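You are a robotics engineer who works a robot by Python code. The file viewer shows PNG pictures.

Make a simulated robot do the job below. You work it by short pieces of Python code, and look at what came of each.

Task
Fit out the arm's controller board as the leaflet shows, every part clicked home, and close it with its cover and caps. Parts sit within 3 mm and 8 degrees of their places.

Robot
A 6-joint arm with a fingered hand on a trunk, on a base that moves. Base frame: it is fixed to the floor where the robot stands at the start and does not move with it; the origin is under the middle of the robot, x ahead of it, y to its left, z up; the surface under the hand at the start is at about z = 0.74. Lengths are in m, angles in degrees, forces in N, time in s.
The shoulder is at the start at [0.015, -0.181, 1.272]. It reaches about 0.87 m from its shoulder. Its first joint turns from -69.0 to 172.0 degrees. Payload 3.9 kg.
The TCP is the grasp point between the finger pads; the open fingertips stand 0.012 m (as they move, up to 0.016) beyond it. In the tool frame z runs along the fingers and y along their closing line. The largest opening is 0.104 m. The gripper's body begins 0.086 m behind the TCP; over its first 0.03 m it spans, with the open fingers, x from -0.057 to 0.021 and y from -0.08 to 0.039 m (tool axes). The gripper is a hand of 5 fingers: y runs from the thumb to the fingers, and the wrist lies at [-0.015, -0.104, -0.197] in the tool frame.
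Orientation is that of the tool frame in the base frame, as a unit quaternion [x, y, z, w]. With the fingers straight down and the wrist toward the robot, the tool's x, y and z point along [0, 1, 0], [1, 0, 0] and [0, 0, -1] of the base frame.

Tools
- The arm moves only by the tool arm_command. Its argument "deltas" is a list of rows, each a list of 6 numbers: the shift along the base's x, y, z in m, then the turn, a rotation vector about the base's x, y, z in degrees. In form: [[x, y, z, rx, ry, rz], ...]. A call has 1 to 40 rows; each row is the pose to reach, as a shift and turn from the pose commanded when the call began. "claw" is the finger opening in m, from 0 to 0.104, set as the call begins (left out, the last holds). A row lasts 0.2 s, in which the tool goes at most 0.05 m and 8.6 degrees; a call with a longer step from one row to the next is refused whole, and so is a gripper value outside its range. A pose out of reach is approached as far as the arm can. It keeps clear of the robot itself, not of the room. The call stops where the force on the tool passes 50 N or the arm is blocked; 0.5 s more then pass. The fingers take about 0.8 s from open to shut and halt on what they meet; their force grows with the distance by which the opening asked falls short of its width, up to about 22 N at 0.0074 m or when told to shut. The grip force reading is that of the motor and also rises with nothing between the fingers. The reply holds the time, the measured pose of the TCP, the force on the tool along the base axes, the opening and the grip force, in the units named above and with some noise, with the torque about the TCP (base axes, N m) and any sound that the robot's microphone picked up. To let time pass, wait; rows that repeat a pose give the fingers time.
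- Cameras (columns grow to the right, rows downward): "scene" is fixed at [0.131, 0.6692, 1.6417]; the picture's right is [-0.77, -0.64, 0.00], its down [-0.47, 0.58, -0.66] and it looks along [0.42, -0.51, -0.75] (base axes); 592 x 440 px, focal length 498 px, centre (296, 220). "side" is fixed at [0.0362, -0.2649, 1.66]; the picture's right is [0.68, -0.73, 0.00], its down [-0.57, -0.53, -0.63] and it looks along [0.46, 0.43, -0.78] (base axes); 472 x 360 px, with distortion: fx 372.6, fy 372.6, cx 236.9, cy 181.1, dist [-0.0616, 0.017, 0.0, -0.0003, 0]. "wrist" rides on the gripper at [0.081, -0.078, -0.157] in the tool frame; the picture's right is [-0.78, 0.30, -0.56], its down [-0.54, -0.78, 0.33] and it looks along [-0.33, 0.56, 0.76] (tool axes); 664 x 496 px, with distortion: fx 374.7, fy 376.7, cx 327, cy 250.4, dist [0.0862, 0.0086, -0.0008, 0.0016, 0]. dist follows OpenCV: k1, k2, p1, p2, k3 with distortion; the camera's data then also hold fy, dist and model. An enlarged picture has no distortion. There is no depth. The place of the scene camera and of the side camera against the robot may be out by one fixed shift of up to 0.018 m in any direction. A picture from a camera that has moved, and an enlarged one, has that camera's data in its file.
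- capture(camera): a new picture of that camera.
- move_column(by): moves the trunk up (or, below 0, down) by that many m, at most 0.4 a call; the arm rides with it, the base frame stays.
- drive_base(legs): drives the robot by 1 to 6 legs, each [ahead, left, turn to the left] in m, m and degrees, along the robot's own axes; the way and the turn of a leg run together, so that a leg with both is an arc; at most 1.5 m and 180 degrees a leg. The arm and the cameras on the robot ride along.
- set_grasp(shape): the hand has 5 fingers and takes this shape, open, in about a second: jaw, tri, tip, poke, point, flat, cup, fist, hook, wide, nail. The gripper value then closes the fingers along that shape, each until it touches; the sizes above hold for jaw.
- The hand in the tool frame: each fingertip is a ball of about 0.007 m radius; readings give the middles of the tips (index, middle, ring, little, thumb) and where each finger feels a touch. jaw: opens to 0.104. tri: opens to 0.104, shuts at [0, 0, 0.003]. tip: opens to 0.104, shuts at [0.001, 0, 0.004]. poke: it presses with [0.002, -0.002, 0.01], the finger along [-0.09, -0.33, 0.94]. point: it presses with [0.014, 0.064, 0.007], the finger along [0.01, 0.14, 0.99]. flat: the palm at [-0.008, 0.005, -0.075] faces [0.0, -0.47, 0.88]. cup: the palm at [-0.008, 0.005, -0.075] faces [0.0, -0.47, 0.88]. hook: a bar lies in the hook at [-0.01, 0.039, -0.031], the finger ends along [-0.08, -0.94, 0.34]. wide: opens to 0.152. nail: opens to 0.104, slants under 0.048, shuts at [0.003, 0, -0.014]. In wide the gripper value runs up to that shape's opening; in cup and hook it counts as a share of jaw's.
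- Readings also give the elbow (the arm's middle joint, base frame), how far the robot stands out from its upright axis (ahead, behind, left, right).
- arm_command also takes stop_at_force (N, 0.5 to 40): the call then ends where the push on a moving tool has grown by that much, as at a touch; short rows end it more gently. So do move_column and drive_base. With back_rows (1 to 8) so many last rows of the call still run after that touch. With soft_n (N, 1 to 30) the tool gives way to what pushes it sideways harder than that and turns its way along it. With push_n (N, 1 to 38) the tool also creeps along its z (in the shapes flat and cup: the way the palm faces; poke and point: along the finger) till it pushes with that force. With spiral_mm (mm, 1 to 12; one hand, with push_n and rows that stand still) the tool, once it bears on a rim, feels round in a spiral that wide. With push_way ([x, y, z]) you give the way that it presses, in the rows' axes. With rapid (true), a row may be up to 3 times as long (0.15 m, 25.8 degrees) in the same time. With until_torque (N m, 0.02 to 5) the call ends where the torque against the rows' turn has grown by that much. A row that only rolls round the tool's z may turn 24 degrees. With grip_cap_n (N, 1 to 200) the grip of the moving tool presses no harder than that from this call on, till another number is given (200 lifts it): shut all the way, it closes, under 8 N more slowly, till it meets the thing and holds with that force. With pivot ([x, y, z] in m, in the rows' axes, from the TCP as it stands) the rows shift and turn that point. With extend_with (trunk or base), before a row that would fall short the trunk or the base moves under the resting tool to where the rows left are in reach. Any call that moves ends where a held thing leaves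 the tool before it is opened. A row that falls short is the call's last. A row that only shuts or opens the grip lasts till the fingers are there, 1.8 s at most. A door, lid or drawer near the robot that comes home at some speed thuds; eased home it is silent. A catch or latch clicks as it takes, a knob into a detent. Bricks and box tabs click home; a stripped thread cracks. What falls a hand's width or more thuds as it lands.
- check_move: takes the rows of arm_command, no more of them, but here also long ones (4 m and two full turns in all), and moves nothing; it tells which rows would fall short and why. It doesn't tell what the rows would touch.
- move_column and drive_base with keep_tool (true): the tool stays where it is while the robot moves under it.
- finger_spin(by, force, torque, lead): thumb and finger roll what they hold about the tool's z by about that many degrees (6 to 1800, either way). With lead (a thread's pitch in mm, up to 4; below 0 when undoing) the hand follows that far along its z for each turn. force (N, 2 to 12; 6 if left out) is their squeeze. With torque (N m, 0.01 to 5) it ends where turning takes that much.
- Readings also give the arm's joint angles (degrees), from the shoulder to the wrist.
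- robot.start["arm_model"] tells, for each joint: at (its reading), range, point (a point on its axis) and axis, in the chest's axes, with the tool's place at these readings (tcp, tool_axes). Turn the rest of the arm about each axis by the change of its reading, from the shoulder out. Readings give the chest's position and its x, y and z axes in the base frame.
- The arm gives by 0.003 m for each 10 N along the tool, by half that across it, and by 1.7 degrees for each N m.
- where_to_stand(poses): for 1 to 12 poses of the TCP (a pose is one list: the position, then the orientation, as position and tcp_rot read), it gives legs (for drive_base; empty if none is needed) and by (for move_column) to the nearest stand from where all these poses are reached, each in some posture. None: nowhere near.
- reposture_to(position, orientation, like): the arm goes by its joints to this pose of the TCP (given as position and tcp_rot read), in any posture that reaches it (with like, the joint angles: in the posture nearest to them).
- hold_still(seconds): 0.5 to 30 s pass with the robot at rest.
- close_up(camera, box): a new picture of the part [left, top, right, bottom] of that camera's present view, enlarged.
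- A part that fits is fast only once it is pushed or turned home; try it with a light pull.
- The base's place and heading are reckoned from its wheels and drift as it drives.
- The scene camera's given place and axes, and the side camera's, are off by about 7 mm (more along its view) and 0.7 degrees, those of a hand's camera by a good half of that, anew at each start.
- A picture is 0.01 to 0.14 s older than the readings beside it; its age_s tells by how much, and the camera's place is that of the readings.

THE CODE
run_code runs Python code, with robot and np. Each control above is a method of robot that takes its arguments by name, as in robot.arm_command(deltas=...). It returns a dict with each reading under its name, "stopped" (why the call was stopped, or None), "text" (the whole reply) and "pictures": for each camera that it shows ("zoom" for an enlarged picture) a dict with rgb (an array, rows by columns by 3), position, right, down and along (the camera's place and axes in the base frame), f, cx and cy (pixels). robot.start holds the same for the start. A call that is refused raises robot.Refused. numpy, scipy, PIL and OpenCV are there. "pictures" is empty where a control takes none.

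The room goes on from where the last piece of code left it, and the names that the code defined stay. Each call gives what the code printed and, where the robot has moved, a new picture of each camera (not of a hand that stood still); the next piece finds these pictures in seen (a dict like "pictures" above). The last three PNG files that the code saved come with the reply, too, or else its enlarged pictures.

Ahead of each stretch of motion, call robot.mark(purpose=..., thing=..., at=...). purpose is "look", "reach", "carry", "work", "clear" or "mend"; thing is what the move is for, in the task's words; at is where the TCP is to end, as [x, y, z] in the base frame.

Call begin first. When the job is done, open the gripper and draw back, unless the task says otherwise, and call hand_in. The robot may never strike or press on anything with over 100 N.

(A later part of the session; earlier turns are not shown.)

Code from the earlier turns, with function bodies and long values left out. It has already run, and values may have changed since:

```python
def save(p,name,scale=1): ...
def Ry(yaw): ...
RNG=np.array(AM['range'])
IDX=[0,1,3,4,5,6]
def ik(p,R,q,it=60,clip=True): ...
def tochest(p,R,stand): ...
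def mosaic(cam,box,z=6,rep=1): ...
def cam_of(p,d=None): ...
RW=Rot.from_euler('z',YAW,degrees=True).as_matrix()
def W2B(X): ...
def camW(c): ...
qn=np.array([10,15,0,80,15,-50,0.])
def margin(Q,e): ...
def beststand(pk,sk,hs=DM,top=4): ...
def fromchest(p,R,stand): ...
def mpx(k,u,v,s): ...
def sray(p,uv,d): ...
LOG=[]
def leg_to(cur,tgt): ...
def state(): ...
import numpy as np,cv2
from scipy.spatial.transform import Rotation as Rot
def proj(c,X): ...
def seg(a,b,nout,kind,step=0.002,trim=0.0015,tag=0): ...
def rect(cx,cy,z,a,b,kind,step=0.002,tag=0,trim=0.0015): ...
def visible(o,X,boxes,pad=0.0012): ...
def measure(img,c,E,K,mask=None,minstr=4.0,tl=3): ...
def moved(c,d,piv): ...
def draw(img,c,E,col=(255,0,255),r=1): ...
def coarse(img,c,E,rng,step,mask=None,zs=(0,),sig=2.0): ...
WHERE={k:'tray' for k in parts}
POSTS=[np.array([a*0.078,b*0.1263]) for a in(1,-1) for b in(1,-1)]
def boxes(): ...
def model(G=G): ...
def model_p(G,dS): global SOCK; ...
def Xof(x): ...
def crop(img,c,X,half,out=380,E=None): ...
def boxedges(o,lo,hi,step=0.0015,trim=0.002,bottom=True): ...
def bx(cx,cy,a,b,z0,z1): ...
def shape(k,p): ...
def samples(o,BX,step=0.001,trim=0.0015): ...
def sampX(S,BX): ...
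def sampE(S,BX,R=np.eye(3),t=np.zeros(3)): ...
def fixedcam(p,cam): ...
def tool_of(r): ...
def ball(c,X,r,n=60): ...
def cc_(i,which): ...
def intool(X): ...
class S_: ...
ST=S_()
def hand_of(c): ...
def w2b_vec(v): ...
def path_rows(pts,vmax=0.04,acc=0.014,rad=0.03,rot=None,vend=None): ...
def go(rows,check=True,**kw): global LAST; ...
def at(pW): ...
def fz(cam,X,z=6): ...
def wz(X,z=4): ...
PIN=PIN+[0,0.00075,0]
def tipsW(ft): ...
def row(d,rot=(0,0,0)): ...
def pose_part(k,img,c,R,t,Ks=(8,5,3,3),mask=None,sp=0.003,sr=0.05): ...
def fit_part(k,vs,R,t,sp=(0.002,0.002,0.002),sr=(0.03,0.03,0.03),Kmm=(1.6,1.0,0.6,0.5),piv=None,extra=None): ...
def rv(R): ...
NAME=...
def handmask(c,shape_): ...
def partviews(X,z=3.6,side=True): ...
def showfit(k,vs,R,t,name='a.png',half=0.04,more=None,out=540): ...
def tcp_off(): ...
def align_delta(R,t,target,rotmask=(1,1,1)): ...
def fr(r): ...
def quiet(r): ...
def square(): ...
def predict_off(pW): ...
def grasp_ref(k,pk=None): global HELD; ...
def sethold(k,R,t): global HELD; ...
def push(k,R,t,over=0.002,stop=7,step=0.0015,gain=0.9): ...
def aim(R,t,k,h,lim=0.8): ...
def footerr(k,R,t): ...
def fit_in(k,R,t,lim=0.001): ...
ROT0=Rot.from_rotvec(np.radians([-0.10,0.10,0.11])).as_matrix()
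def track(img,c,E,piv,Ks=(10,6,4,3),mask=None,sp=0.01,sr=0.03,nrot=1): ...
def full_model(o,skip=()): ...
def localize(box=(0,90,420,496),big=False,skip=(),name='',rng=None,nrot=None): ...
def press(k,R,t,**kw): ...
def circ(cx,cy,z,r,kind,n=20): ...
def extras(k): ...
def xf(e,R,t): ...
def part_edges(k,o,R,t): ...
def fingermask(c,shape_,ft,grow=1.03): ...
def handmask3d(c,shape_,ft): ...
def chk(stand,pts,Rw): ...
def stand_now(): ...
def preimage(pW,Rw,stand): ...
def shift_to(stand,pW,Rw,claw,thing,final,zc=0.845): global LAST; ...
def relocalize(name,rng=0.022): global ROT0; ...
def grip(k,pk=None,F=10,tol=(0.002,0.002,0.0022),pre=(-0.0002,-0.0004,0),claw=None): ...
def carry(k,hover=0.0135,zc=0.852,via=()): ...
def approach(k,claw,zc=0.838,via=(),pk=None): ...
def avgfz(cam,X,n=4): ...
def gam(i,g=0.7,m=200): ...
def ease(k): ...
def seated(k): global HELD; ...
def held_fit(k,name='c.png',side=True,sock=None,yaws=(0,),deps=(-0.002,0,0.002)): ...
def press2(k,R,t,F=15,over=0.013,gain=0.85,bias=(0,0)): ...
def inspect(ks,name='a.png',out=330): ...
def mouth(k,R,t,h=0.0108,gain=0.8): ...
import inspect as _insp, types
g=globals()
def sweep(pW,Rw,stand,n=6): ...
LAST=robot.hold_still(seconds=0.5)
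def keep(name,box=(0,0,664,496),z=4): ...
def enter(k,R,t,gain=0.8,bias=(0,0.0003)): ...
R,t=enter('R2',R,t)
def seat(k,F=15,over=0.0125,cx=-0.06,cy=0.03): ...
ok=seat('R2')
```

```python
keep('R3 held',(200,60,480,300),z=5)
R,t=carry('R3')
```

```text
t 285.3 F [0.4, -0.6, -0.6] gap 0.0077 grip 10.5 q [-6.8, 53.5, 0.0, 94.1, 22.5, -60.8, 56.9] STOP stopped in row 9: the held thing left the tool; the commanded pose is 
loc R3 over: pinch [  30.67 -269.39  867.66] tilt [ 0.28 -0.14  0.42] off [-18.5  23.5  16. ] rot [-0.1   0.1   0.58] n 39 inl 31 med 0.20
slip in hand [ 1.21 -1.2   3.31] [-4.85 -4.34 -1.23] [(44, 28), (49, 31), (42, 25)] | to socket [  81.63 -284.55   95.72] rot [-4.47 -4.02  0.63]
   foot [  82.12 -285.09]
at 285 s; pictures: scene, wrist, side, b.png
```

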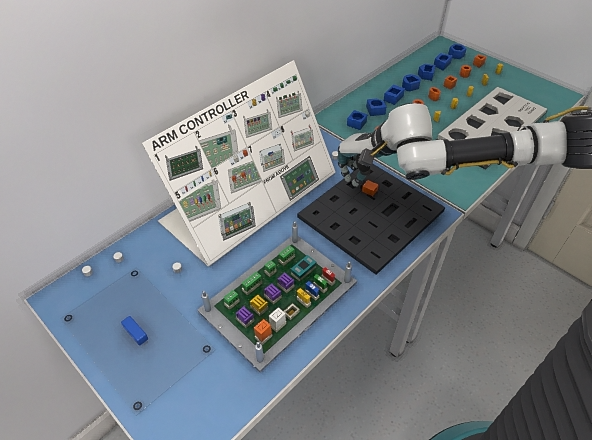

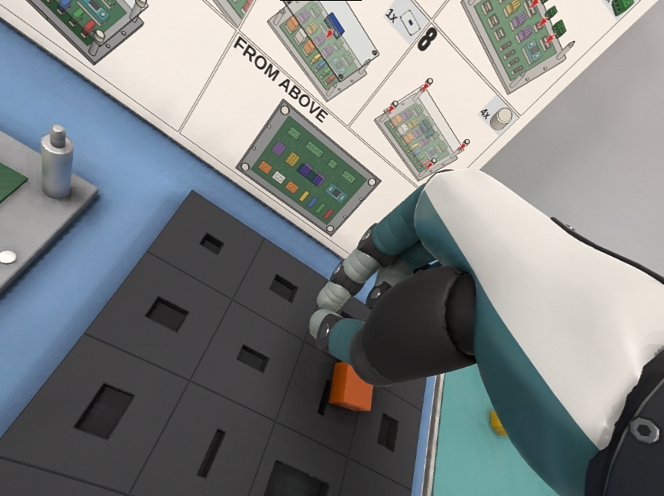

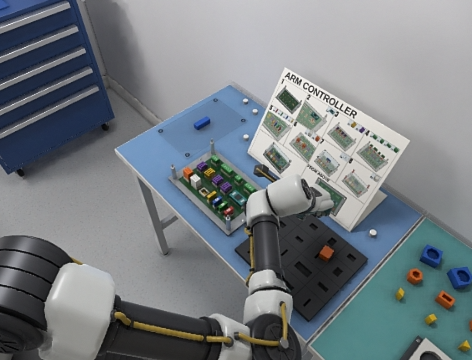

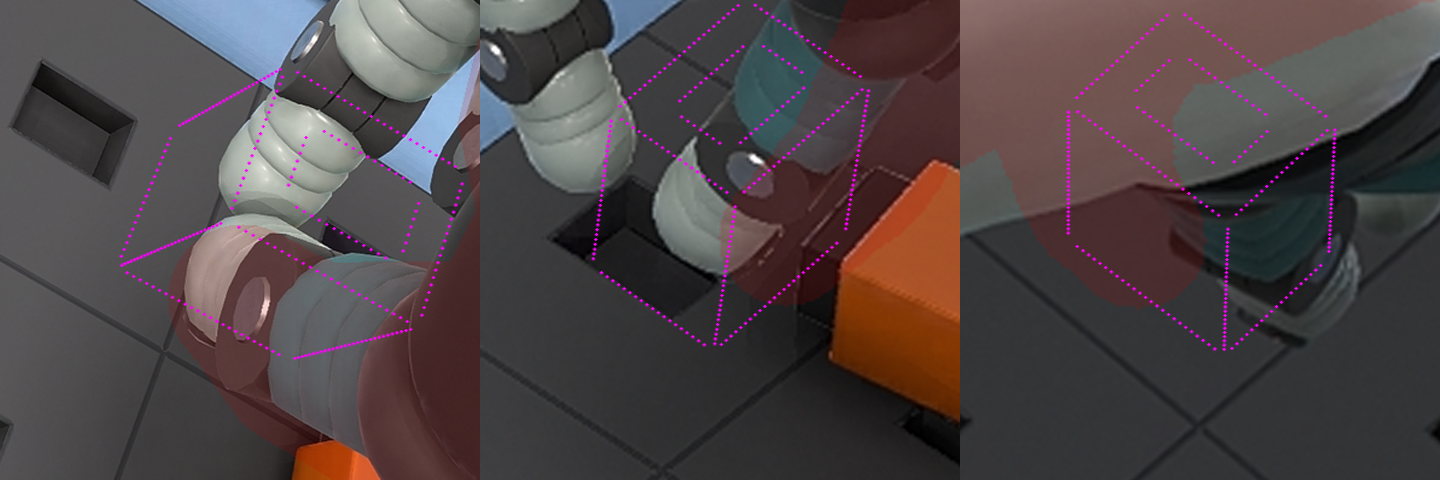

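```python
print(LAST['text'])
ST.off=np.array([0.001,0.0135,0.001]);WHERE['R3']='loose'
localize(name='after drop',big=True)
X=np.array([0.058,-0.367,0.765])
v=[wz(X,6),avgfz('scene',X,4),avgfz('side',X,4)]
save(np.hstack([crop(gam(i,0.7,220),c,X,0.045,520)[0] for i,c in v]),'a.png')
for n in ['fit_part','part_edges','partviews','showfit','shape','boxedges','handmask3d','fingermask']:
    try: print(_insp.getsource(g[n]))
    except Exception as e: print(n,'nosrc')
```

```text
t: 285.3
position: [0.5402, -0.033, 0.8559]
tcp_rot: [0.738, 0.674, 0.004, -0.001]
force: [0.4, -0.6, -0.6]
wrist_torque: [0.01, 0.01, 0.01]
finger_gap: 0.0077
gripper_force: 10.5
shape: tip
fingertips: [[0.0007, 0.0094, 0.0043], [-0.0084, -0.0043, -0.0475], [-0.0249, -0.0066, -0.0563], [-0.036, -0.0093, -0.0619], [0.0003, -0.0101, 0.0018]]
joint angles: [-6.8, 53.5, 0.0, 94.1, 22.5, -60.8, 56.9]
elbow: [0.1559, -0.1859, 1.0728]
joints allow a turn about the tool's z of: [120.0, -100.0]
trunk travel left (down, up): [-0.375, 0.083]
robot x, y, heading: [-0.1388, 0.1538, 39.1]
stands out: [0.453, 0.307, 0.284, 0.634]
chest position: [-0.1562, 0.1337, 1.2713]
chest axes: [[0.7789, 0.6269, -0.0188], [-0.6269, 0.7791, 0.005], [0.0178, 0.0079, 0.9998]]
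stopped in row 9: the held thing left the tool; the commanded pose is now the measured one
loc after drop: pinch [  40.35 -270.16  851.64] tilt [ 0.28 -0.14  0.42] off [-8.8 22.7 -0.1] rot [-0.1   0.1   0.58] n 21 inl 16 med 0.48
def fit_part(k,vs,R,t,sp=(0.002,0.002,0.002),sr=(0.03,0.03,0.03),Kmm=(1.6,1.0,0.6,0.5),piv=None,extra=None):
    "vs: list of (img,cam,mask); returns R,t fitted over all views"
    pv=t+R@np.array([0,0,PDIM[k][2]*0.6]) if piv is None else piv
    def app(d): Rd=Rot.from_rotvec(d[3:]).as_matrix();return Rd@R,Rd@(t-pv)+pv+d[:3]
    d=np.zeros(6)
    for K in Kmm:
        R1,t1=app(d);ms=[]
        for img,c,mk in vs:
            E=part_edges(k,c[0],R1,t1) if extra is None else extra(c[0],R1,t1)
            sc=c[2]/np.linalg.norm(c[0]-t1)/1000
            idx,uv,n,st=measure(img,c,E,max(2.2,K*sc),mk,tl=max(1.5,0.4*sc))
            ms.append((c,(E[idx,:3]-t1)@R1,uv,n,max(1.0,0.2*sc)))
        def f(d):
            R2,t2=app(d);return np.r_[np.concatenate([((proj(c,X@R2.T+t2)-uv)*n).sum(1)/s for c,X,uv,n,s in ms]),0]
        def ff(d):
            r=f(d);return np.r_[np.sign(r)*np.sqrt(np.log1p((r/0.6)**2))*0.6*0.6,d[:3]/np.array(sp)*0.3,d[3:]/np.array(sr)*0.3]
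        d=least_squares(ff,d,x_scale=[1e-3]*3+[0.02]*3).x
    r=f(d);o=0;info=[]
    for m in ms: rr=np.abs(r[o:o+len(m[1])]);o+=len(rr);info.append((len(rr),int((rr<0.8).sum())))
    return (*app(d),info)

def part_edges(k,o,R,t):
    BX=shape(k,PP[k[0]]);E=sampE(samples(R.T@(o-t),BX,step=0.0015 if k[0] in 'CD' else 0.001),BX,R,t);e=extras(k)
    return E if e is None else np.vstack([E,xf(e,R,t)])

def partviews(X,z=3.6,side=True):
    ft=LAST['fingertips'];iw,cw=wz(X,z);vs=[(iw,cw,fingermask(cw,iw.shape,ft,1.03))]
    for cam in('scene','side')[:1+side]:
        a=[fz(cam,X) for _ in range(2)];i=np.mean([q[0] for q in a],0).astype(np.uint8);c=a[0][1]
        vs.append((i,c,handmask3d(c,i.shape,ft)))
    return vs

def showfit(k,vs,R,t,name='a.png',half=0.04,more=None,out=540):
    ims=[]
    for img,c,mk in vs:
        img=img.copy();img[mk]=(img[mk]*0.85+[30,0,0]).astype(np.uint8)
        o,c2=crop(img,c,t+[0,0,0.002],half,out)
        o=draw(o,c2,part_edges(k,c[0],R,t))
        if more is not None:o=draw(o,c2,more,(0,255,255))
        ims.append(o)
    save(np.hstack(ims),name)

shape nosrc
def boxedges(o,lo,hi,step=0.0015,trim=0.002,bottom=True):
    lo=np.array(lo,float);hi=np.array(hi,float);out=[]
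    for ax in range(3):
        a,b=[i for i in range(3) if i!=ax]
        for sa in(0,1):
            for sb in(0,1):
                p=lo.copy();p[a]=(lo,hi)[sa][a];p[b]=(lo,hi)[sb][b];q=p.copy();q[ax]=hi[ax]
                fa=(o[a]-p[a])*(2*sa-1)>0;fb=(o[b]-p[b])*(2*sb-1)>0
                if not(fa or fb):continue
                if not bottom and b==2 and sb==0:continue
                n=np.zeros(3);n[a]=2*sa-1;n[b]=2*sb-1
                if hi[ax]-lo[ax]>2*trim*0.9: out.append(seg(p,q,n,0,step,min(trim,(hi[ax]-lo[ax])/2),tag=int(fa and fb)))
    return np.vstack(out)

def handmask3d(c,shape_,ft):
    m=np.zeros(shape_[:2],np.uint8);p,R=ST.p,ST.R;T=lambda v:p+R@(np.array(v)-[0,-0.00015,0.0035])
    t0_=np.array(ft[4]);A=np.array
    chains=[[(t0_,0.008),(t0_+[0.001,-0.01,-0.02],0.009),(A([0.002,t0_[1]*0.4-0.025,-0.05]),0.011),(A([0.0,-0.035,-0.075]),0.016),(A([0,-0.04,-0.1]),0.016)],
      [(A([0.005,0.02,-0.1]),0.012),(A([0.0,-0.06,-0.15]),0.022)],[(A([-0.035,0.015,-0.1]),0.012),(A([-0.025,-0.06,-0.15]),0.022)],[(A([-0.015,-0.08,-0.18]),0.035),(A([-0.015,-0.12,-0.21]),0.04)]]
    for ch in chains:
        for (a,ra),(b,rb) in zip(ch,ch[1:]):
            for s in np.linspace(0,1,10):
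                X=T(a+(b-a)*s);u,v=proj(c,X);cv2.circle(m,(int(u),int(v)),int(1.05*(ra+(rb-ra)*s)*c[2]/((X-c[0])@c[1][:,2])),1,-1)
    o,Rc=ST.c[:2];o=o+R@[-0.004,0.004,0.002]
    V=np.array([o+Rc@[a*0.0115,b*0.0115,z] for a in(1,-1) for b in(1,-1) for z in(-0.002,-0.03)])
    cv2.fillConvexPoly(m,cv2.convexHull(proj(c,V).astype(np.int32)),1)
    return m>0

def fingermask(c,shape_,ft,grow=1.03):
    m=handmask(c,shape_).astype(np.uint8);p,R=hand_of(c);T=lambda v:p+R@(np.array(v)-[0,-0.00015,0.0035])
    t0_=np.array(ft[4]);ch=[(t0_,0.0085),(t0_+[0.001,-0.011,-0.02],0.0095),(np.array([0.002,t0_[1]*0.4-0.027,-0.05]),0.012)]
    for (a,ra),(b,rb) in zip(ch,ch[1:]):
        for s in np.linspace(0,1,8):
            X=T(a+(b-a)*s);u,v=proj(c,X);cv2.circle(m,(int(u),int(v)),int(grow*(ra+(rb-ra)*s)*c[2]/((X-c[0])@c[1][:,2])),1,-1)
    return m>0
at 285 s; pictures: a.png
```

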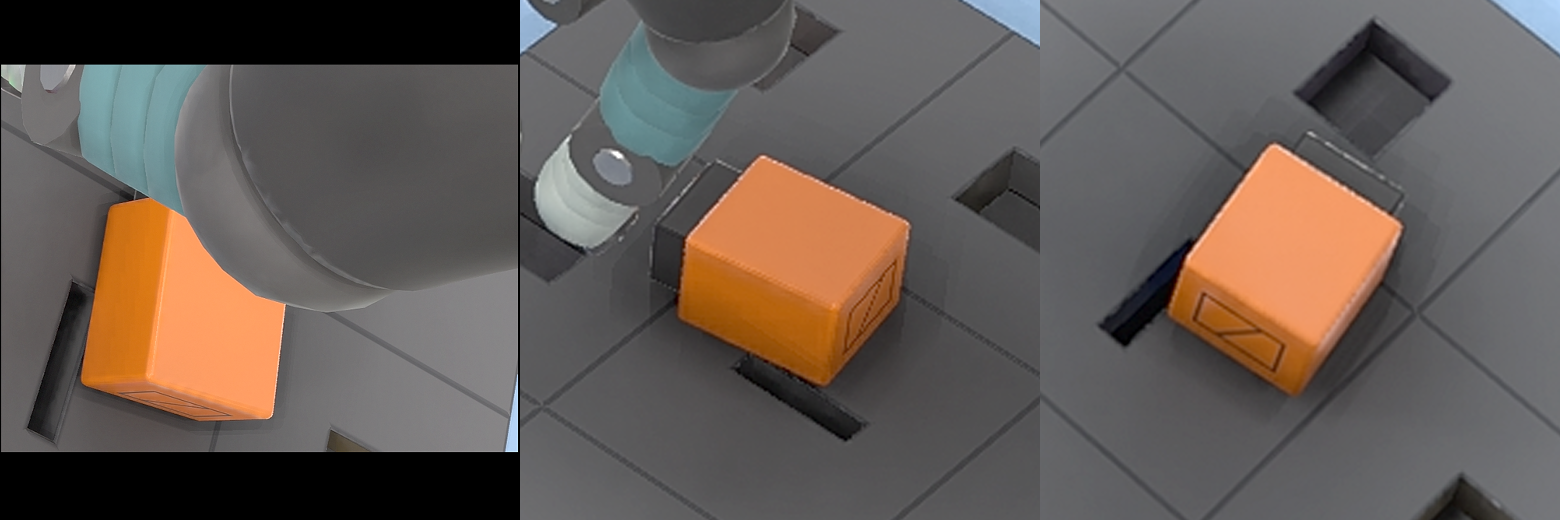

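```python
for r in LOG[-26:]:
    ft=np.array(r['fingertips'])*1000
    print(r['t'],'gap',r['finger_gap'],'F',r['gripper_force'],'idx',ft[0],'th',ft[4],'mid',ft[1],'d',round(np.linalg.norm(ft[0]-ft[4]),1),r.get('stopped') and r['stopped'][:30])
print()
seen_=set()
for r in LOG[:-26]:
    if r['gripper_force']>3:
        ft=np.array(r['fingertips'])*1000;key=(round(r['finger_gap'],3),round(r['gripper_force']/2))
        if key in seen_:continue
        seen_.add(key);print(r['t'],'gap',r['finger_gap'],'F',r['gripper_force'],'d',round(np.linalg.norm(ft[0]-ft[4]),1),'mid',ft[1])
ST.off=np.array([0.001,0.0135,0.001])
p=mosaic('wrist',[0,90,420,496],z=3);cn=camW(cam_of(p));c=(cn[0]+ST.off,ROT0@cn[1])+cn[2:]
save(draw(p['rgb'],c,full_model(c[0])),'a.png',0.8)
```

```text
224.7 gap 0.0221 F 9.2 idx [ 0.1 17.9  3.9] th [  0.1 -19.7   2.3] mid [ -8.4  -2.1 -58.6] d 37.6 None
226.6 gap 0.023 F 14.8 idx [-0.1 17.5  4. ] th [  1.2 -19.8   2.2] mid [ -8.2  -2.4 -58.4] d 37.4 None
227.4 gap 0.0227 F 15.4 idx [-0.1 17.5  4. ] th [  1.2 -19.8   2.2] mid [ -8.2  -2.4 -58.4] d 37.4 None
231.7 gap 0.0352 F 0.1 idx [ 0.3 23.9  3.9] th [  0.1 -25.6   2.7] mid [-10.   -3.1 -46.8] d 49.5 None
236.7 gap 0.0352 F 0.0 idx [ 0.3 23.9  3.9] th [  0.1 -25.6   2.7] mid [-10.   -3.1 -46.8] d 49.5 None
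238.1 gap 0.0162 F 9.8 idx [ 0.4 14.3  4.4] th [ -0.6 -15.2   2. ] mid [ -7.9  -2.6 -53.8] d 29.6 None
242.1 gap 0.0158 F 10.1 idx [ 0.4 14.3  4.4] th [ -0.6 -15.2   2. ] mid [ -7.9  -1.7 -57.9] d 29.6 None
243.5 gap 0.0159 F 10.0 idx [ 0.4 14.3  4.4] th [  0.3 -14.9   2. ] mid [ -7.9  -1.7 -57.9] d 29.3 None
245.6 gap 0.0147 F 14.8 idx [ 0.3 13.2  4.1] th [ -1.7 -15.    3.1] mid [ -7.9  -2.4 -59.4] d 28.3 None
246.3 gap 0.0148 F 15.1 idx [ 0.3 13.2  4.1] th [ -2.1 -16.5   3.2] mid [ -7.9  -2.4 -59.4] d 29.8 None
250.1 gap 0.0287 F 0.1 idx [ 0.  20.9  3.9] th [ -0.1 -21.6   3.1] mid [ -7.7  -4.6 -47. ] d 42.5 None
252.1 gap 0.0 F 15.1 idx [3.4 0.4 2.8] th [-4.2 -4.9  2.1] mid [ -8.3  -4.  -50.2] d 9.3 None
255.3 gap 0.0 F 15.1 idx [ 3.  -4.8  1.9] th [-8.1  1.4 -0.3] mid [ -8.1  -4.4 -47.9] d 12.9 None
259.2 gap 0.0 F 15.0 idx [ 3.  -4.8  1.9] th [-8.2 -0.5  1. ] mid [ -7.4  -3.7 -47. ] d 12.0 None
262.2 gap 0.0325 F 0.1 idx [ 1.  22.9  4.3] th [  0.2 -24.2   3.6] mid [ -7.4  -3.7 -47. ] d 47.1 None
263.9 gap 0.0325 F 0.0 idx [ 1.  22.9  4.3] th [  0.2 -24.2   3.6] mid [ -7.4  -3.7 -47. ] d 47.1 None
265.3 gap 0.0185 F 10.2 idx [ 0.5 14.2  3.7] th [  0.3 -15.1   2.1] mid [ -7.9  -3.5 -55.3] d 29.3 None
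268.6 gap 0.0185 F 9.5 idx [ 0.5 14.2  3.7] th [  0.3 -15.1   2.1] mid [ -7.5  -2.5 -58.9] d 29.3 None
269.6 gap 0.0185 F 10.0 idx [ 0.5 14.2  3.7] th [  0.3 -15.1   2.1] mid [ -7.5  -2.5 -58.9] d 29.3 None
271.0 gap 0.0182 F 9.8 idx [ 0.5 14.2  3.7] th [  1.2 -15.    1.7] mid [ -7.5  -2.5 -58.9] d 29.3 None
273.0 gap 0.018 F 14.8 idx [ 3.2 13.4  3.4] th [ -0.3 -15.4   2.1] mid [ -7.5  -2.5 -58.9] d 29.0 None
273.9 gap 0.0173 F 14.9 idx [ 2.2 14.8  4.3] th [  1.3 -14.8   3.1] mid [ -7.5  -2.5 -58.9] d 29.6 None
280.2 gap 0.0328 F 0.0 idx [-1.  23.2  3.8] th [ -0.2 -24.3   2.9] mid [ -9.   -3.5 -47.3] d 47.5 None
281.7 gap 0.0328 F 0.0 idx [-1.  23.2  3.8] th [ -0.2 -24.3   2.9] mid [ -9.   -3.5 -47.3] d 47.5 None
283.1 gap 0.0189 F 9.9 idx [ 2.3 15.4  2.3] th [  0.3 -15.    3.4] mid [ -9.1  -4.4 -53.9] d 30.5 None
285.3 gap 0.0077 F 10.5 idx [0.7 9.4 4.3] th [  0.3 -10.1   1.8] mid [ -8.4  -4.3 -47.5] d 19.7 stopped in row 9: the held thi

12.7 gap 0.0215 F 19.2 d 36.4 mid [ -9.2  -2.9 -56.6]
17.5 gap 0.0221 F 20.5 d 36.4 mid [ -8.6  -1.4 -58.9]
19.0 gap 0.022 F 9.6 d 36.9 mid [ -8.6  -1.4 -58.9]
19.5 gap 0.0228 F 9.4 d 37.7 mid [ -8.6  -1.4 -58.9]
21.1 gap 0.0222 F 8.9 d 37.8 mid [ -8.6  -1.4 -58.9]
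29.9 gap 0.0227 F 13.0 d 35.9 mid [ -8.6  -1.4 -58.9]
31.9 gap 0.0208 F 9.0 d 37.4 mid [ -8.6  -1.4 -58.9]
41.2 gap 0.0247 F 9.1 d 36.5 mid [ -8.3  -2.7 -54.8]
46.1 gap 0.0247 F 9.0 d 36.5 mid [ -8.   -2.2 -58.4]
48.2 gap 0.0244 F 9.0 d 37.5 mid [ -8.   -2.2 -58.4]
50.9 gap 0.0225 F 12.0 d 37.8 mid [ -8.   -2.2 -58.4]
59.3 gap 0.0257 F 9.9 d 36.5 mid [ -9.5  -3.4 -55.2]
64.4 gap 0.0241 F 9.8 d 34.8 mid [ -8.1  -2.6 -60. ]
76.0 gap 0.0211 F 10.1 d 35.7 mid [ -7.2  -3.9 -53.6]
84.2 gap 0.0204 F 10.0 d 35.7 mid [ -9.   -2.5 -58.6]
105.4 gap 0.0119 F 7.5 d 26.4 mid [ -8.   -4.5 -54.3]
121.5 gap 0.0111 F 8.4 d 25.4 mid [ -9.   -3.7 -53.4]
125.2 gap 0.0103 F 7.9 d 25.4 mid [ -8.3  -1.5 -59.1]
145.6 gap 0.0095 F 8.3 d 25.9 mid [ -8.4  -3.  -58.4]
153.5 gap 0.0128 F 8.1 d 26.0 mid [ -9.   -2.7 -54. ]
174.7 gap 0.0226 F 8.8 d 32.2 mid [ -8.   -3.3 -58.5]
177.4 gap 0.0236 F 15.2 d 36.5 mid [ -8.4  -4.  -51.2]
179.9 gap 0.0248 F 14.9 d 36.9 mid [ -7.8  -2.6 -57.6]
196.5 gap 0.022 F 15.1 d 31.5 mid [ -8.7  -3.  -58.6]
212.5 gap 0.0225 F 14.9 d 31.9 mid [ -7.7  -2.  -58.5]
at 285 s; pictures: a.png
```

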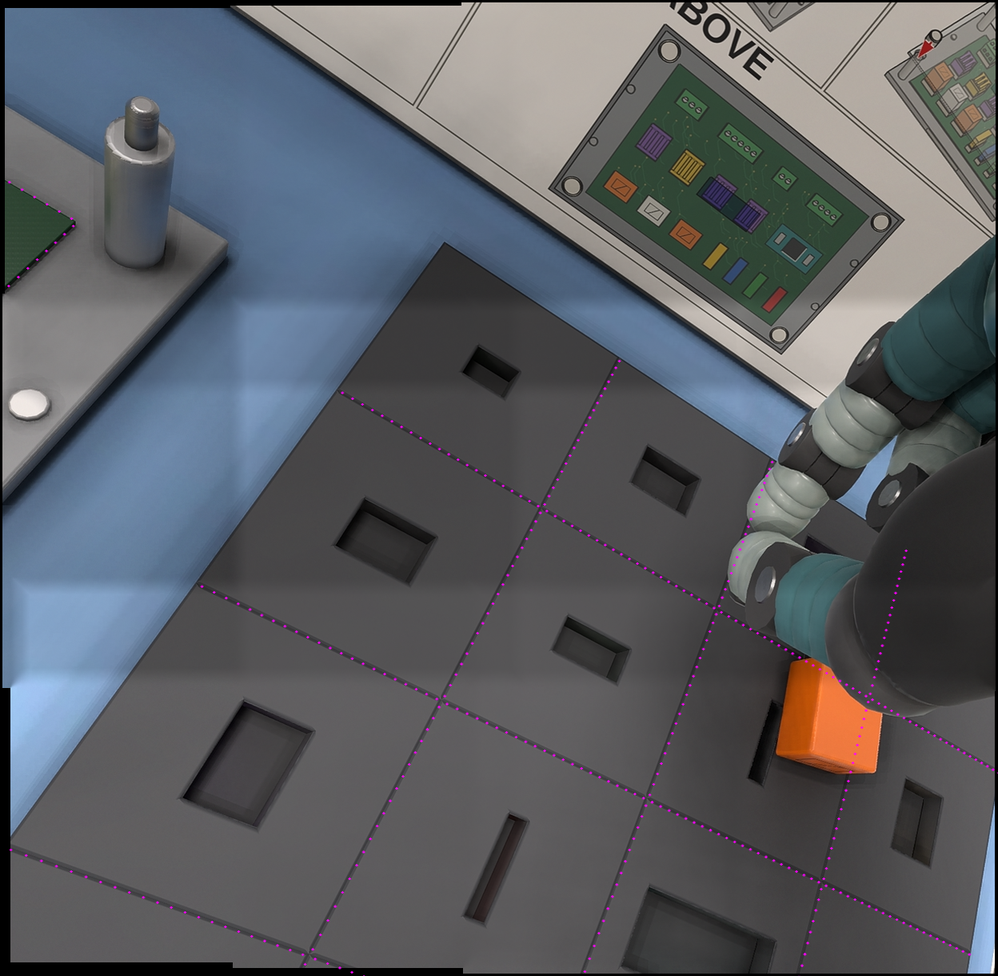

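```python
localize(name='after drop',rng=0.0005,nrot=500)
X=np.array([0.055,-0.367,0.765])
vs=partviews(X,z=5);best=None
def lying(psi): 
    z=-np.array([np.cos(np.radians(psi)),np.sin(np.radians(psi)),0]);x=np.array([0,0,1.]);return np.c_[x,np.cross(z,x),z]
for psi in(-20,-12,-5):
  for dx in(-0.004,0,0.004):
    for dy in(-0.004,0,0.004):
        Rl=lying(psi);t0=X+[dx,dy,0]-Rl@[0,0,0.0147]
        R,t,info=fit_part('R3',vs[1:],Rl,t0,sp=(0.005,0.005,0.0005),sr=(0.01,0.01,0.15),Kmm=(4,2.5,1.5,0.9,0.6,0.5))
        sc=sum(b for a,b in info)
        if best is None or sc>best[0]:best=(sc,R,t,info)
_,RL,tL,info=best
RL,tL,info=fit_part('R3',vs,RL,tL,sp=(0.002,0.002,0.0005),sr=(0.01,0.01,0.05),Kmm=(1.5,0.9,0.6,0.5))
CL=tL+RL@[0,0,0.01475];PSI=np.degrees(np.arctan2(-RL[1,2],-RL[0,2]));print(CL,PSI,RL.round(3),info)
showfit('R3',vs,RL,tL,'a.png',half=0.04,out=480)
print(RNG,qn,IDX)
print(robot.start['arm_model'])
```

```text
loc after drop: pinch [  50.   -279.96  853.23] tilt [ 0.3  -0.14  0.31] off [ 1.  13.   1.6] rot [-0.08  0.1   0.47] n 302 inl 293 med 0.13
[ 0.0545 -0.3663  0.7652] 8.599329041778592 [[-0.001 -0.15  -0.989]
 [ 0.015  0.989 -0.15 ]
 [ 1.    -0.015  0.001]] [(155, 112), (249, 161), (236, 190)]
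[[ -66.  170.]
 [ -23.  147.]
 [   0.    0.]
 [   2.  144.]
 [-164.  164.]
 [-115.  115.]
 [-172.  172.]] [ 10.  15.   0.  80.  15. -50.   0.] [0, 1, 3, 4, 5, 6]
{'at': [-26.36, 125.34, 0.0, 125.75, 47.24, -28.69, 84.57], 'range': [[-66.0, 170.0], [-23.0, 147.0], [0.0, 0.0], [2.0, 144.0], [-164.0, 164.0], [-115.0, 115.0], [-172.0, 172.0]], 'point': [[0.0391, -0.1072, 0.0014], [0.0391, -0.1769, 0.0017], [0.0645, -0.2577, 0.0534], [0.1507, -0.4463, 0.161], [0.2286, -0.4201, 0.1014], [0.396, -0.328, 0.0025], [0.4299, -0.3282, -0.0407]], 'axis': [[-0.0001, -1.0, 0.0035], [-0.8964, 0.0016, 0.4433], [0.0, 0.0, 0.0], [0.3617, 0.5809, 0.7292], [0.5777, 0.4742, -0.6644], [0.7828, -0.0912, 0.6155], [0.6178, -0.0044, -0.7863]], 'slides': [False, False, False, False, False, False, False], 'tcp': [0.5044, -0.3141, -0.1927], 'tool_axes': [[0.0, 1.0, -0.0056], [0.9998, 0.0001, 0.0201], [0.0201, -0.0056, -0.9998]]}
at 285 s; pictures: a.png
```

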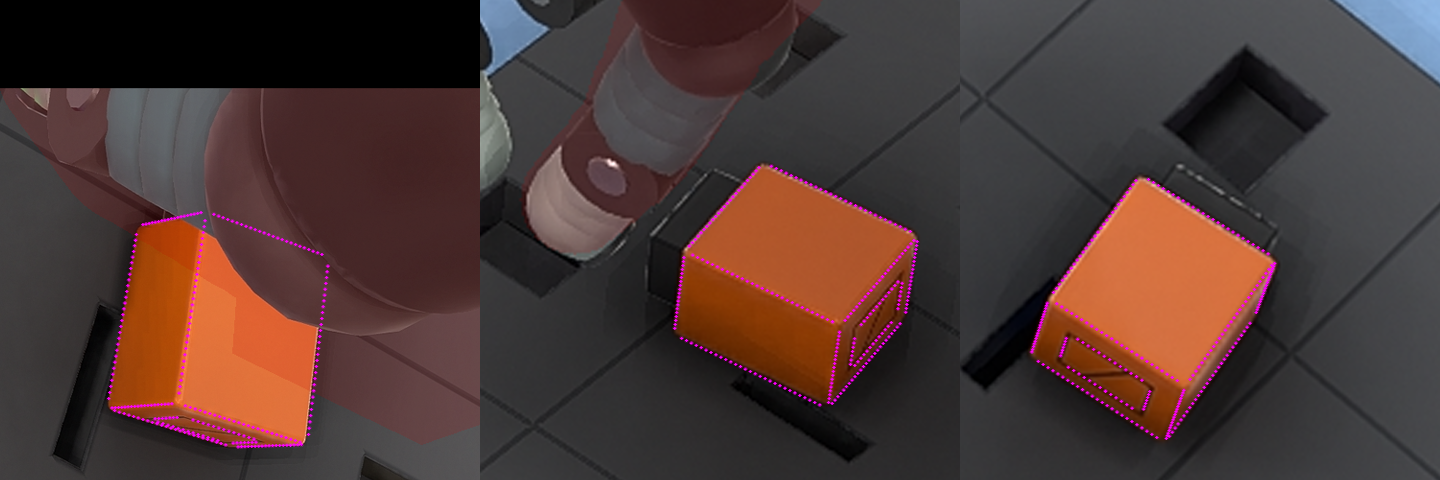

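```python
from scipy.spatial.transform import Slerp
def RZ(a): return Rot.from_euler('z',a,degrees=True).as_matrix()
def ikW(pW,Rw,q0,stand=None):
    return ik(*tochest(W2B(np.array(pW)-ST.off)-RW@Rw@[0,0,0.0035],RW@Rw,stand or stand_now()),q0)
def follow(keys,q0,stand=None,n=10):
    "keys: list of (p,R); IK along the straight way; returns last q, least margin"
    q=np.array(q0,float);m=99
    for (p0,R0_),(p1,R1_) in zip(keys,keys[1:]):
        sl=Slerp([0,1],Rot.from_matrix([R0_,R1_]))
        for u in np.linspace(0,1,n+1)[1:]:
            q,e=ikW(np.array(p0)*(1-u)+np.array(p1)*u,sl(u).as_matrix(),q,stand);m=min(m,float(margin(q,np.array(e))))
    return q,m
pd_=np.array([np.cos(np.radians(PSI)),np.sin(np.radians(PSI)),0]);nn=np.array([-pd_[1],pd_[0],0])
def pickR(s,th):
    z=-np.cos(np.radians(th))*np.array([0,0,1.])+np.sin(np.radians(th))*pd_;y=s*nn;return np.c_[np.cross(y,z),y,z]
qnow=np.array(LAST['joint angles'])
for s in(1,-1):
    for th in(30,40,50,60):
        Rp=pickR(s,th);q,m=follow([(ST.p,ST.R),(CL+[0,0,0.05],Rp),(CL,Rp)],qnow)
        print('s',s,'th',th,q.round(0),round(m))
        if m<0: continue
        Ru=Rot.from_rotvec(nn*np.pi/2).as_matrix()@Rp
        for P in([0.07,-0.385],[0.01,-0.319],[-0.05,-0.319],[0.01,-0.253]):
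            out=[]
            for ph in range(-180,180,30):
                Rq=RZ(ph)@Ru;Pp=np.r_[P,0.778]
                q2,m2=follow([(CL,Rp),(CL+[0,0,0.04],Rp),(Pp+[0,0,0.03],Rq),(Pp,Rq)],q,n=6);out.append(round(m2))
            print('     ',P,out)
print(list(range(-180,180,30)))
```

```text
s 1 th 30 [   3.   59.    0.   48.  114.  -54. -126.] 0
      [0.07, -0.385] [-50, -50, -50, -50, -50, -50, -50, -50, -50, -50, -50, -50]
      [0.01, -0.319] [-50, -50, -50, -50, -50, -50, -50, -50, -50, -50, -50, -50]
      [-0.05, -0.319] [-50, -50, -50, -50, -50, -50, -50, -50, -50, -50, -2, -50]
      [0.01, -0.253] [-50, -50, -50, 7, -50, -50, -50, -50, -50, -50, -50, -50]
s 1 th 40 [  -7.   60.    0.   53.  129.  -44. -140.] -10
s 1 th 50 [ -7.  48.   0.  36. -31.  48.   2.] -50
s 1 th 60 [ -11.   59.    0.   44. -164.  -44.  172.] -50
s -1 th 30 [  2.  35.   0.  68. -12. -70. 139.] 20
      [0.07, -0.385] [-50, -50, -50, -50, -50, -50, -50, -50, -50, 8, 17, 0]
      [0.01, -0.319] [-50, -50, -50, -50, -50, -50, -50, -50, -7, 16, 21, 3]
      [-0.05, -0.319] [-50, -50, -50, -50, -50, -50, -50, -50, 10, 21, 21, 11]
      [0.01, -0.253] [-50, -50, -50, -50, -50, -50, -50, -50, -50, 13, 21, 2]
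s -1 th 40 [ -3.  33.   0.  68. -21. -63. 152.] 16
      [0.07, -0.385] [-50, -50, -50, -50, -50, -50, -50, -50, -50, 13, 16, -50]
      [0.01, -0.319] [-50, -50, -50, -50, -50, -50, -50, -50, 6, 16, 16, -5]
      [-0.05, -0.319] [-50, -50, -50, -50, -50, -50, -50, -4, 15, 16, 16, 5]
      [0.01, -0.253] [-50, -50, -50, -50, -50, -50, -50, -50, -1, 16, 16, 5]
s -1 th 50 [ -5.  32.   0.  65. -33. -57. 167.] 1
      [0.07, -0.385] [-50, -50, -50, -50, -50, -50, -50, -50, 1, 2, 2, -50]
      [0.01, -0.319] [-50, -50, -50, -50, -50, -50, -50, -50, 2, 2, 2, -50]
      [-0.05, -0.319] [-50, -50, -50, -50, -50, -50, -50, 2, 2, 2, 2, -1]
      [0.01, -0.253] [-50, -50, -50, -50, -50, -50, -50, -50, 2, 2, 2, 2]
s -1 th 60 [ -6.  30.   0.  59. -48. -52. 172.] -50
[-180, -150, -120, -90, -60, -30, 0, 30, 60, 90, 120, 150]
at 285 s; pictures: none, as the robot has not moved
```

```python
from scipy.interpolate import PchipInterpolator
def spheres(gap):
    h=gap*500
    S=[(0.5,h+7,3.5,8),(3,h+18,-17,9),(5,h+24,-42,10),(8,30,-70,12),(8,15,-90,16),
       (0,-h-7,2.5,9),(1,-h-18,-18,10),(2,-42,-50,14),(2,-38,-80,22),
       (-12,28,-42,10),(-10,8,-33,9),(-30,24,-48,10),(-28,6,-40,9),(-50,8,-51,9),(-45,15,-75,13),(-42,-20,-100,17),
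       (-15,-10,-100,30),(-15,-50,-140,38),(-15,-104,-197,52),(81,-78,-157,18),(90,-93,-177,18),(50,-95,-185,18)]
    S=np.array(S,float)/1000;S[:,2]-=0.0035;return S
def boxdist(P,lo,hi): return np.linalg.norm(np.maximum(np.maximum(np.array(lo)-P,P-np.array(hi)),0),axis=-1)
LN=np.array([-(1.010-0.742),0,0.313-0.167]);LN/=np.linalg.norm(LN);LU=np.array([LN[2],0,-LN[0]])
def clear(p,R,gap=0.03,skip_tips=False,cover=False):
    S=spheres(gap);P=np.array(p)+S[:,:3]@R.T;D={}
    D['table']=boxdist(P,(-0.149,-1.2,0.6),(0.38,0.377,0.742));D['tray']=boxdist(P,(-0.11,-0.451,0.74),(0.13,-0.187,0.755))
    D['parts']=boxdist(P,(-0.066,-0.105,0.74),(0.062,0.105,0.793))
    D['posts']=np.min([boxdist(P,(a-0.006,b-0.006,0.74),(a+0.006,b+0.006,0.818)) for a,b in POSTS],0)
    if cover: D['cover']=boxdist(P,(-0.09,-0.138,0.8),(0.09,0.138,0.811))
    Q=P-[0.167,0,0.742];L=np.c_[Q@LN,Q[:,1],Q@LU];D['leaflet']=boxdist(L,(-0.006,-0.365,0),(0,0.055,0.306))
    D['wall']=0.38-P[:,0]
    out=[]
    for k,d in D.items():
        d=d-S[:,3]
        if skip_tips:d[[0,5]]=1
        out.append((round(d.min()*1000),k,int(d.argmin())))
    return sorted(out)[:2]
def traj(keys,p0=None,Rs=None,vmax=0.038,wmax=8.0,acc=0.013,wacc=4.0,n=None):
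    "keys: (u,p,R) with u in 0..1; smooth, eased; returns rows and the poses"
    p0=ST.p if p0 is None else p0;Rs=ST.R if Rs is None else Rs
    U=[0]+[k[0] for k in keys];Y=[np.zeros(6)]+[np.r_[np.array(k[1])-p0,np.degrees(Rot.from_matrix(k[2]@Rs.T).as_rotvec())] for k in keys]
    f=PchipInterpolator(U,np.array(Y));D=f(np.linspace(0,1,400))
    ds=np.maximum(np.linalg.norm(np.diff(D[:,:3],axis=0),axis=1)/vmax,np.degrees((Rot.from_rotvec(np.radians(D[1:,3:]))*Rot.from_rotvec(np.radians(D[:-1,3:])).inv()).magnitude())/wmax)+1e-7
    s=np.r_[0,np.cumsum(ds)];a=acc/vmax;m=1
    while True:
        i=np.arange(m);v=np.minimum(np.minimum(a*(i+0.6),a*(m-i-0.4)),1)
        if v.sum()>=s[-1]:break
        m+=1
    u=np.cumsum(v)/v.sum()*s[-1];X=np.stack([np.interp(u,s,D[:,j]) for j in range(6)],1)
    return [row(x[:3],x[3:]) for x in X],[(p0+x[:3],Rot.from_rotvec(np.radians(x[3:])).as_matrix()@Rs) for x in X]
def vet(poses,q0=None,gap=0.03,stand=None,verbose=False,**kw):
    q=np.array(LAST['joint angles'] if q0 is None else q0,float);ms=[];cs=[];dq=0
    for p,R in poses:
        q1,e=ikW(p,R,q,stand);dq=max(dq,np.abs(q1-q).max());q=q1;ms.append(int(margin(q,np.array(e))));cs.append(clear(p,R,gap,**kw)[0])
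    print(len(poses),'rows; margin',min(ms),'max dq',round(dq),'end q',q.round(0),'least clearance',min(cs))
    if verbose: print(ms,cs)
    return q
TH=38;Rpick=pickR(-1,TH);Ppick=np.r_[(CL+pd_*0.001)[:2],0.7665]
rowsA,posA=traj([(0.7,Ppick+[0,0,0.055],Rpick),(1,Ppick+[0,0,0.03],Rpick)])
q1=vet(posA,gap=0.036)
print(clear(Ppick,Rpick,0.036,True))
for P,ph in(([0.07,-0.385],120),([0.01,-0.319],120),([0.01,-0.319],130),([0.01,-0.385],115),([-0.05,-0.319],130),([0.07,-0.319],120)):
    Rq=RZ(ph)@Rot.from_rotvec(nn*np.pi/2).as_matrix()@Rpick;Pp=np.r_[P,0.777]
    rowsB,posB=traj([(0.12,Ppick+[0,0,0.02],Rpick),(0.5,np.r_[(Pp+Ppick)[:2]/2,0.815],Slerp([0,1],Rot.from_matrix([Rpick,Rq]))(0.5).as_matrix()),(0.92,Pp+[0,0,0.022],Rq),(1,Pp+[0,0,0.012],Rq)],Ppick,Rpick)
    print(P,ph,end=' ');q2=vet(posB+[(Pp,Rq)],q1,0.025,skip_tips=True)
    yaw=PSI-90+ph-90;Rg=Ry(yaw);Pg=np.r_[P,0.775]
    rowsC,posC=traj([(0.25,Pp+[0,0,0.035]-0.01*Rq[:,2],Rq),(0.9,Pg+[0,0,0.05],Rg),(1,Pg+[0,0,0.035],Rg)],Pp,Rq)
    print('      regrip yaw',round(yaw),end=' ');q3=vet(posC+[(Pg,Rg)],q2,0.036,skip_tips=True)
```

```text
15 rows; margin 19 max dq 10 end q [ -4.  37.   0.  76. -15. -70. 148.] least clearance (33, 'tray', 5)
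[(15, 'tray', 13), (28, 'table', 13)]
[0.07, -0.385] 120 22 rows; margin 18 max dq 8 end q [ -9.  40.   0.  66. -33. -30.  31.] least clearance (22, 'tray', 13)
      regrip yaw -51 18 rows; margin 15 max dq 8 end q [ 12.  40.   0.  59.   3. -70.  86.] least clearance (31, 'tray', 1)
[0.01, -0.319] 120 22 rows; margin 19 max dq 8 end q [-13.  32.   0.  81. -36. -42.  26.] least clearance (22, 'tray', 13)
      regrip yaw -51 18 rows; margin 20 max dq 7 end q [  4.  35.   0.  77.  -2. -83.  93.] least clearance (31, 'tray', 1)
[0.01, -0.319] 130 23 rows; margin 19 max dq 9 end q [-18.  36.   0.  82. -37. -32.  28.] least clearance (22, 'tray', 13)
      regrip yaw -41 18 rows; margin 21 max dq 7 end q [ -0.  37.   0.  81.  -0. -77.  87.] least clearance (31, 'tray', 1)
[0.01, -0.385] 115 22 rows; margin 19 max dq 7 end q [-19.  39.   0.  79. -34. -43.  36.] least clearance (22, 'tray', 13)
      regrip yaw -56 18 rows; margin 24 max dq 7 end q [ -3.  43.   0.  77.   6. -80.  99.] least clearance (31, 'tray', 1)
[-0.05, -0.319] 130 23 rows; margin 19 max dq 8 end q [-28.  35.   0.  91. -42. -37.  33.] least clearance (22, 'tray', 13)
      regrip yaw -41 18 rows; margin 23 max dq 7 end q [-12.  38.   0.  95.  -0. -82.  94.] least clearance (31, 'tray', 1)
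[0.07, -0.319] 120 22 rows; margin 19 max dq 9 end q [ -2.  33.   0.  67. -34. -36.  22.] least clearance (22, 'tray', 13)
      regrip yaw -51 18 rows; margin 14 max dq 8 end q [ 19.  33.   0.  57.  -6. -74.  87.] least clearance (31, 'tray', 1)
at 285 s; pictures: none, as the robot has not moved
```

```python
robot.mark(purpose='mend',thing=NAME['R3'],at=at(Ppick))
go(rowsA+rowsA[-1:]*2,claw=0.036)
RT0=Rpick
def loc2(name,Ks=(16,10,6,3,3),nrot=200,box=(0,0,420,496),skip=()):
    p=mosaic('wrist',list(box),z=3);cn=camW(cam_of(p));img=p['rgb']
    c=(cn[0]+ST.off,ROT0@cn[1])+cn[2:];E=full_model(c[0],skip);mk=handmask(c,img.shape)
    c,dd,info=track(img,c,E,hand_of(c)[0],Ks=Ks,mask=mk,sr=0.012,nrot=nrot)
    ST.off=c[0]-cn[0];ST.rot=c[1]@cn[1].T;ST.c=c;ST.cn=cn;ST.img=img;ST.E=E;ST.p,ST.R=hand_of(c)
    print(f"loc {name}: pinch {(ST.p*1000).round(2)} tilt {rv(ST.R@RT0.T)} off {(ST.off*1000).round(1)} rot {rv(ST.rot)}",info)
loc2('over lying relay',Ks=(24,16,10,6,3,3))
save(draw(draw(ST.img,ST.c,ST.E),ST.c,part_edges('R3',ST.c[0],RL,tL),(0,255,255)),'a.png',0.7)
print(((ST.p-Ppick)*1000).round(1))
```

```text
t 289.5 F [0.06, 0.17, -0.07] gap 0.0379 grip 0.0 q [-4.7, 36.6, 0.0, 77.7, -15.7, -71.9, 147.8]
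loc over lying relay: pinch [  50.46 -366.13  796.21] tilt [-0.26  0.15  0.14] off [ 1.5 17.6  2.6] rot [-0.09  0.1   0.61] n 82 inl 75 med 0.07
[-5.   0.  29.7]
at 290 s; pictures: scene, wrist, side, a.png
```

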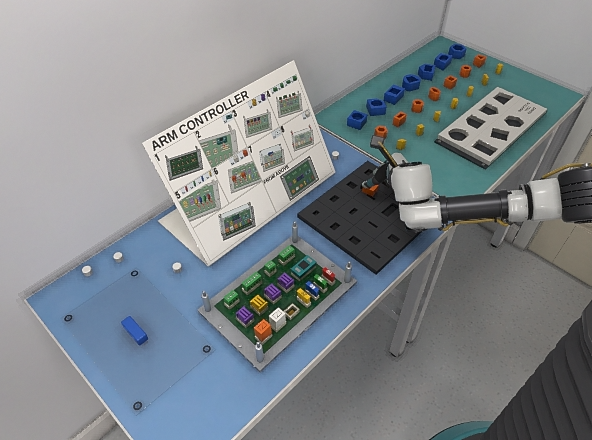

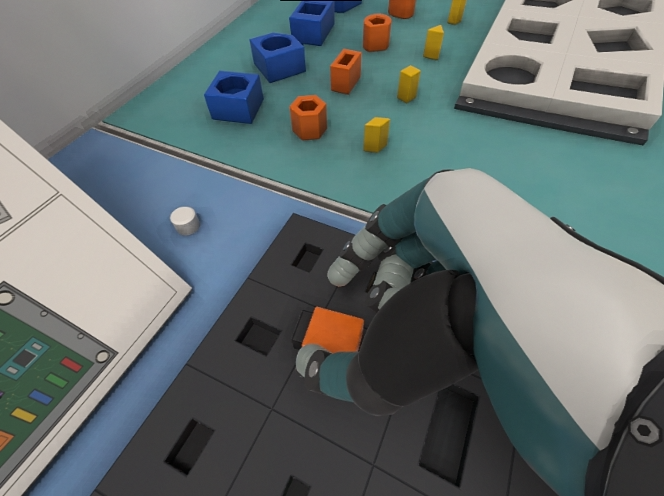

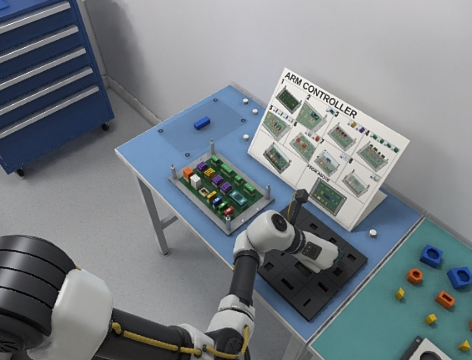

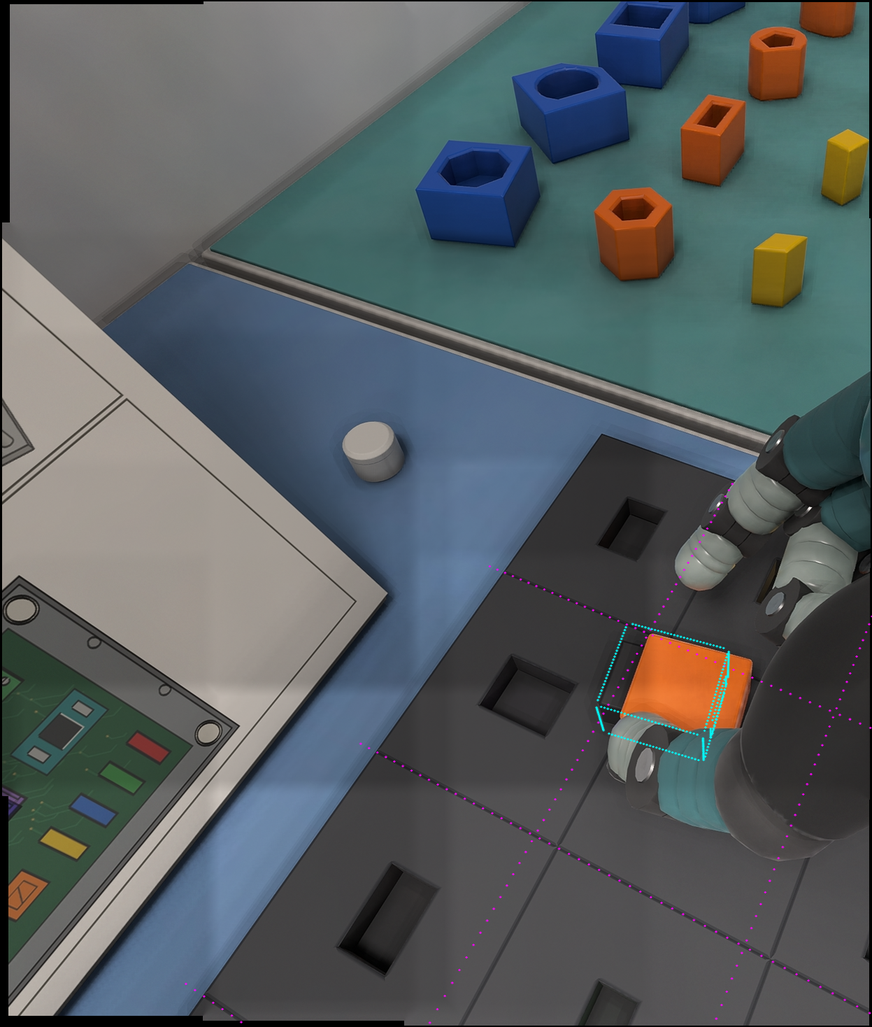

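```python
DEL=np.array([0,0,0.0035])-PIN
def turn_off(Rnew): ST.off=ST.off+(Rnew-ST.R)@DEL
def Boff(): return ST.off-ST.R@DEL
def ikW(pW,Rw,q0,stand=None):
    return ik(*tochest(W2B(np.array(pW)-Boff())-RW@Rw@[0,0,0.0035],RW@Rw,stand or stand_now()),q0)
def at(pW): return list(map(float,W2B(np.array(pW)-Boff())+[0,0,0.0035]))
ST.off=np.array([0.0085,0.0173,0.003])
loc2('over lying relay',Ks=(16,10,6,3,3),nrot=40)
save(draw(draw(ST.img,ST.c,ST.E),ST.c,part_edges('R3',ST.c[0],RL,tL),(0,255,255)),'a.png',0.7)
print(((ST.p-Ppick)*1000).round(1),Boff());keep('tilted',(100,130,330,330),z=5)
```

```text
loc over lying relay: pinch [  57.44 -366.18  796.45] tilt [-0.1   0.19  0.13] off [ 8.6 17.1  3.1] rot [0.07 0.13 0.6 ] n 119 inl 117 med 0.11
[ 2. -0. 30.] [0.0081 0.01   0.0006]
at 290 s; pictures: a.png
```

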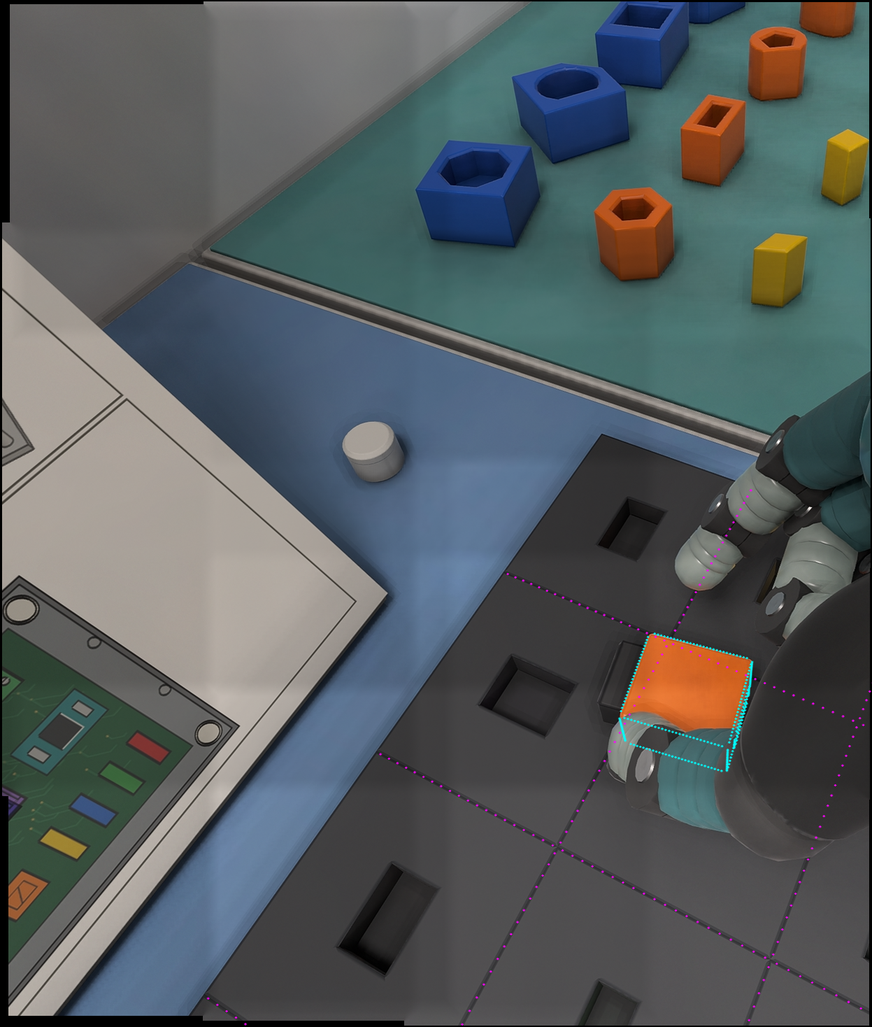

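```python
d=Ppick-ST.p
rows=path_rows([[d[0],d[1],d[2]*0.4],d],vmax=0.009,acc=0.005)
r=go(rows+rows[-1:]*2)
loc2('at lying relay',Ks=(12,8,5,3,3),nrot=60);e=Ppick-ST.p;print('err',(-e*1000).round(1))
if abs(r['force'][2])<3 and np.abs(e).max()<0.002:
    r=go([row([0,0,0])]*2,claw=0.012,grip_cap_n=11)
    loc2('held lying',Ks=(8,5,3,3),nrot=60)
    vs=partviews(CL);R,t,info=fit_part('R3',vs,RL,tL,sp=(0.001,0.001,0.0005),sr=(0.02,0.02,0.05));print(((t-tL)*1000).round(2),rv(R@RL.T),info)
    sethold('R3',R,t);showfit('R3',vs,R,t,'a.png',half=0.04,out=480);print(LAST['fingertips'])
```

```text
t 291.0 F [0.45, 0.18, -0.19] gap 0.0379 grip 0.1 q [-2.3, 33.3, 0.0, 70.9, -19.6, -67.4, 149.3]
loc at lying relay: pinch [  56.15 -365.96  767.06] tilt [-0.06  0.18 -0.37] off [ 9.2 16.3  3.2] rot [0.11 0.15 0.62] n 129 inl 125 med 0.14
err [0.7 0.2 0.6]
t 292.4 F [0.0, -0.02, 0.13] gap 0.0227 grip 11.2 q [-2.3, 33.3, 0.0, 70.9, -19.5, -67.4, 149.2] touch [(0, [-0.0011, 0.0139, 0.0038]), (4, [0.0006, -0.0135, 0.0034])]
loc held lying: pinch [  56.31 -365.82  767.1 ] tilt [-0.04  0.18 -0.36] off [ 9.2 16.3  3.2] rot [0.13 0.16 0.62] n 133 inl 130 med 0.14
[-0.32  0.96 -0.1 ] [0.77 0.74 1.03] [(169, 150), (95, 78), (46, 34)]
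[[0.0006, 0.0173, 0.0043], [-0.0081, -0.0037, -0.0534], [-0.0252, -0.0064, -0.0617], [-0.036, -0.0084, -0.0686], [-0.0003, -0.0188, 0.0031]]
at 292 s; pictures: scene, wrist, side, a.png
```

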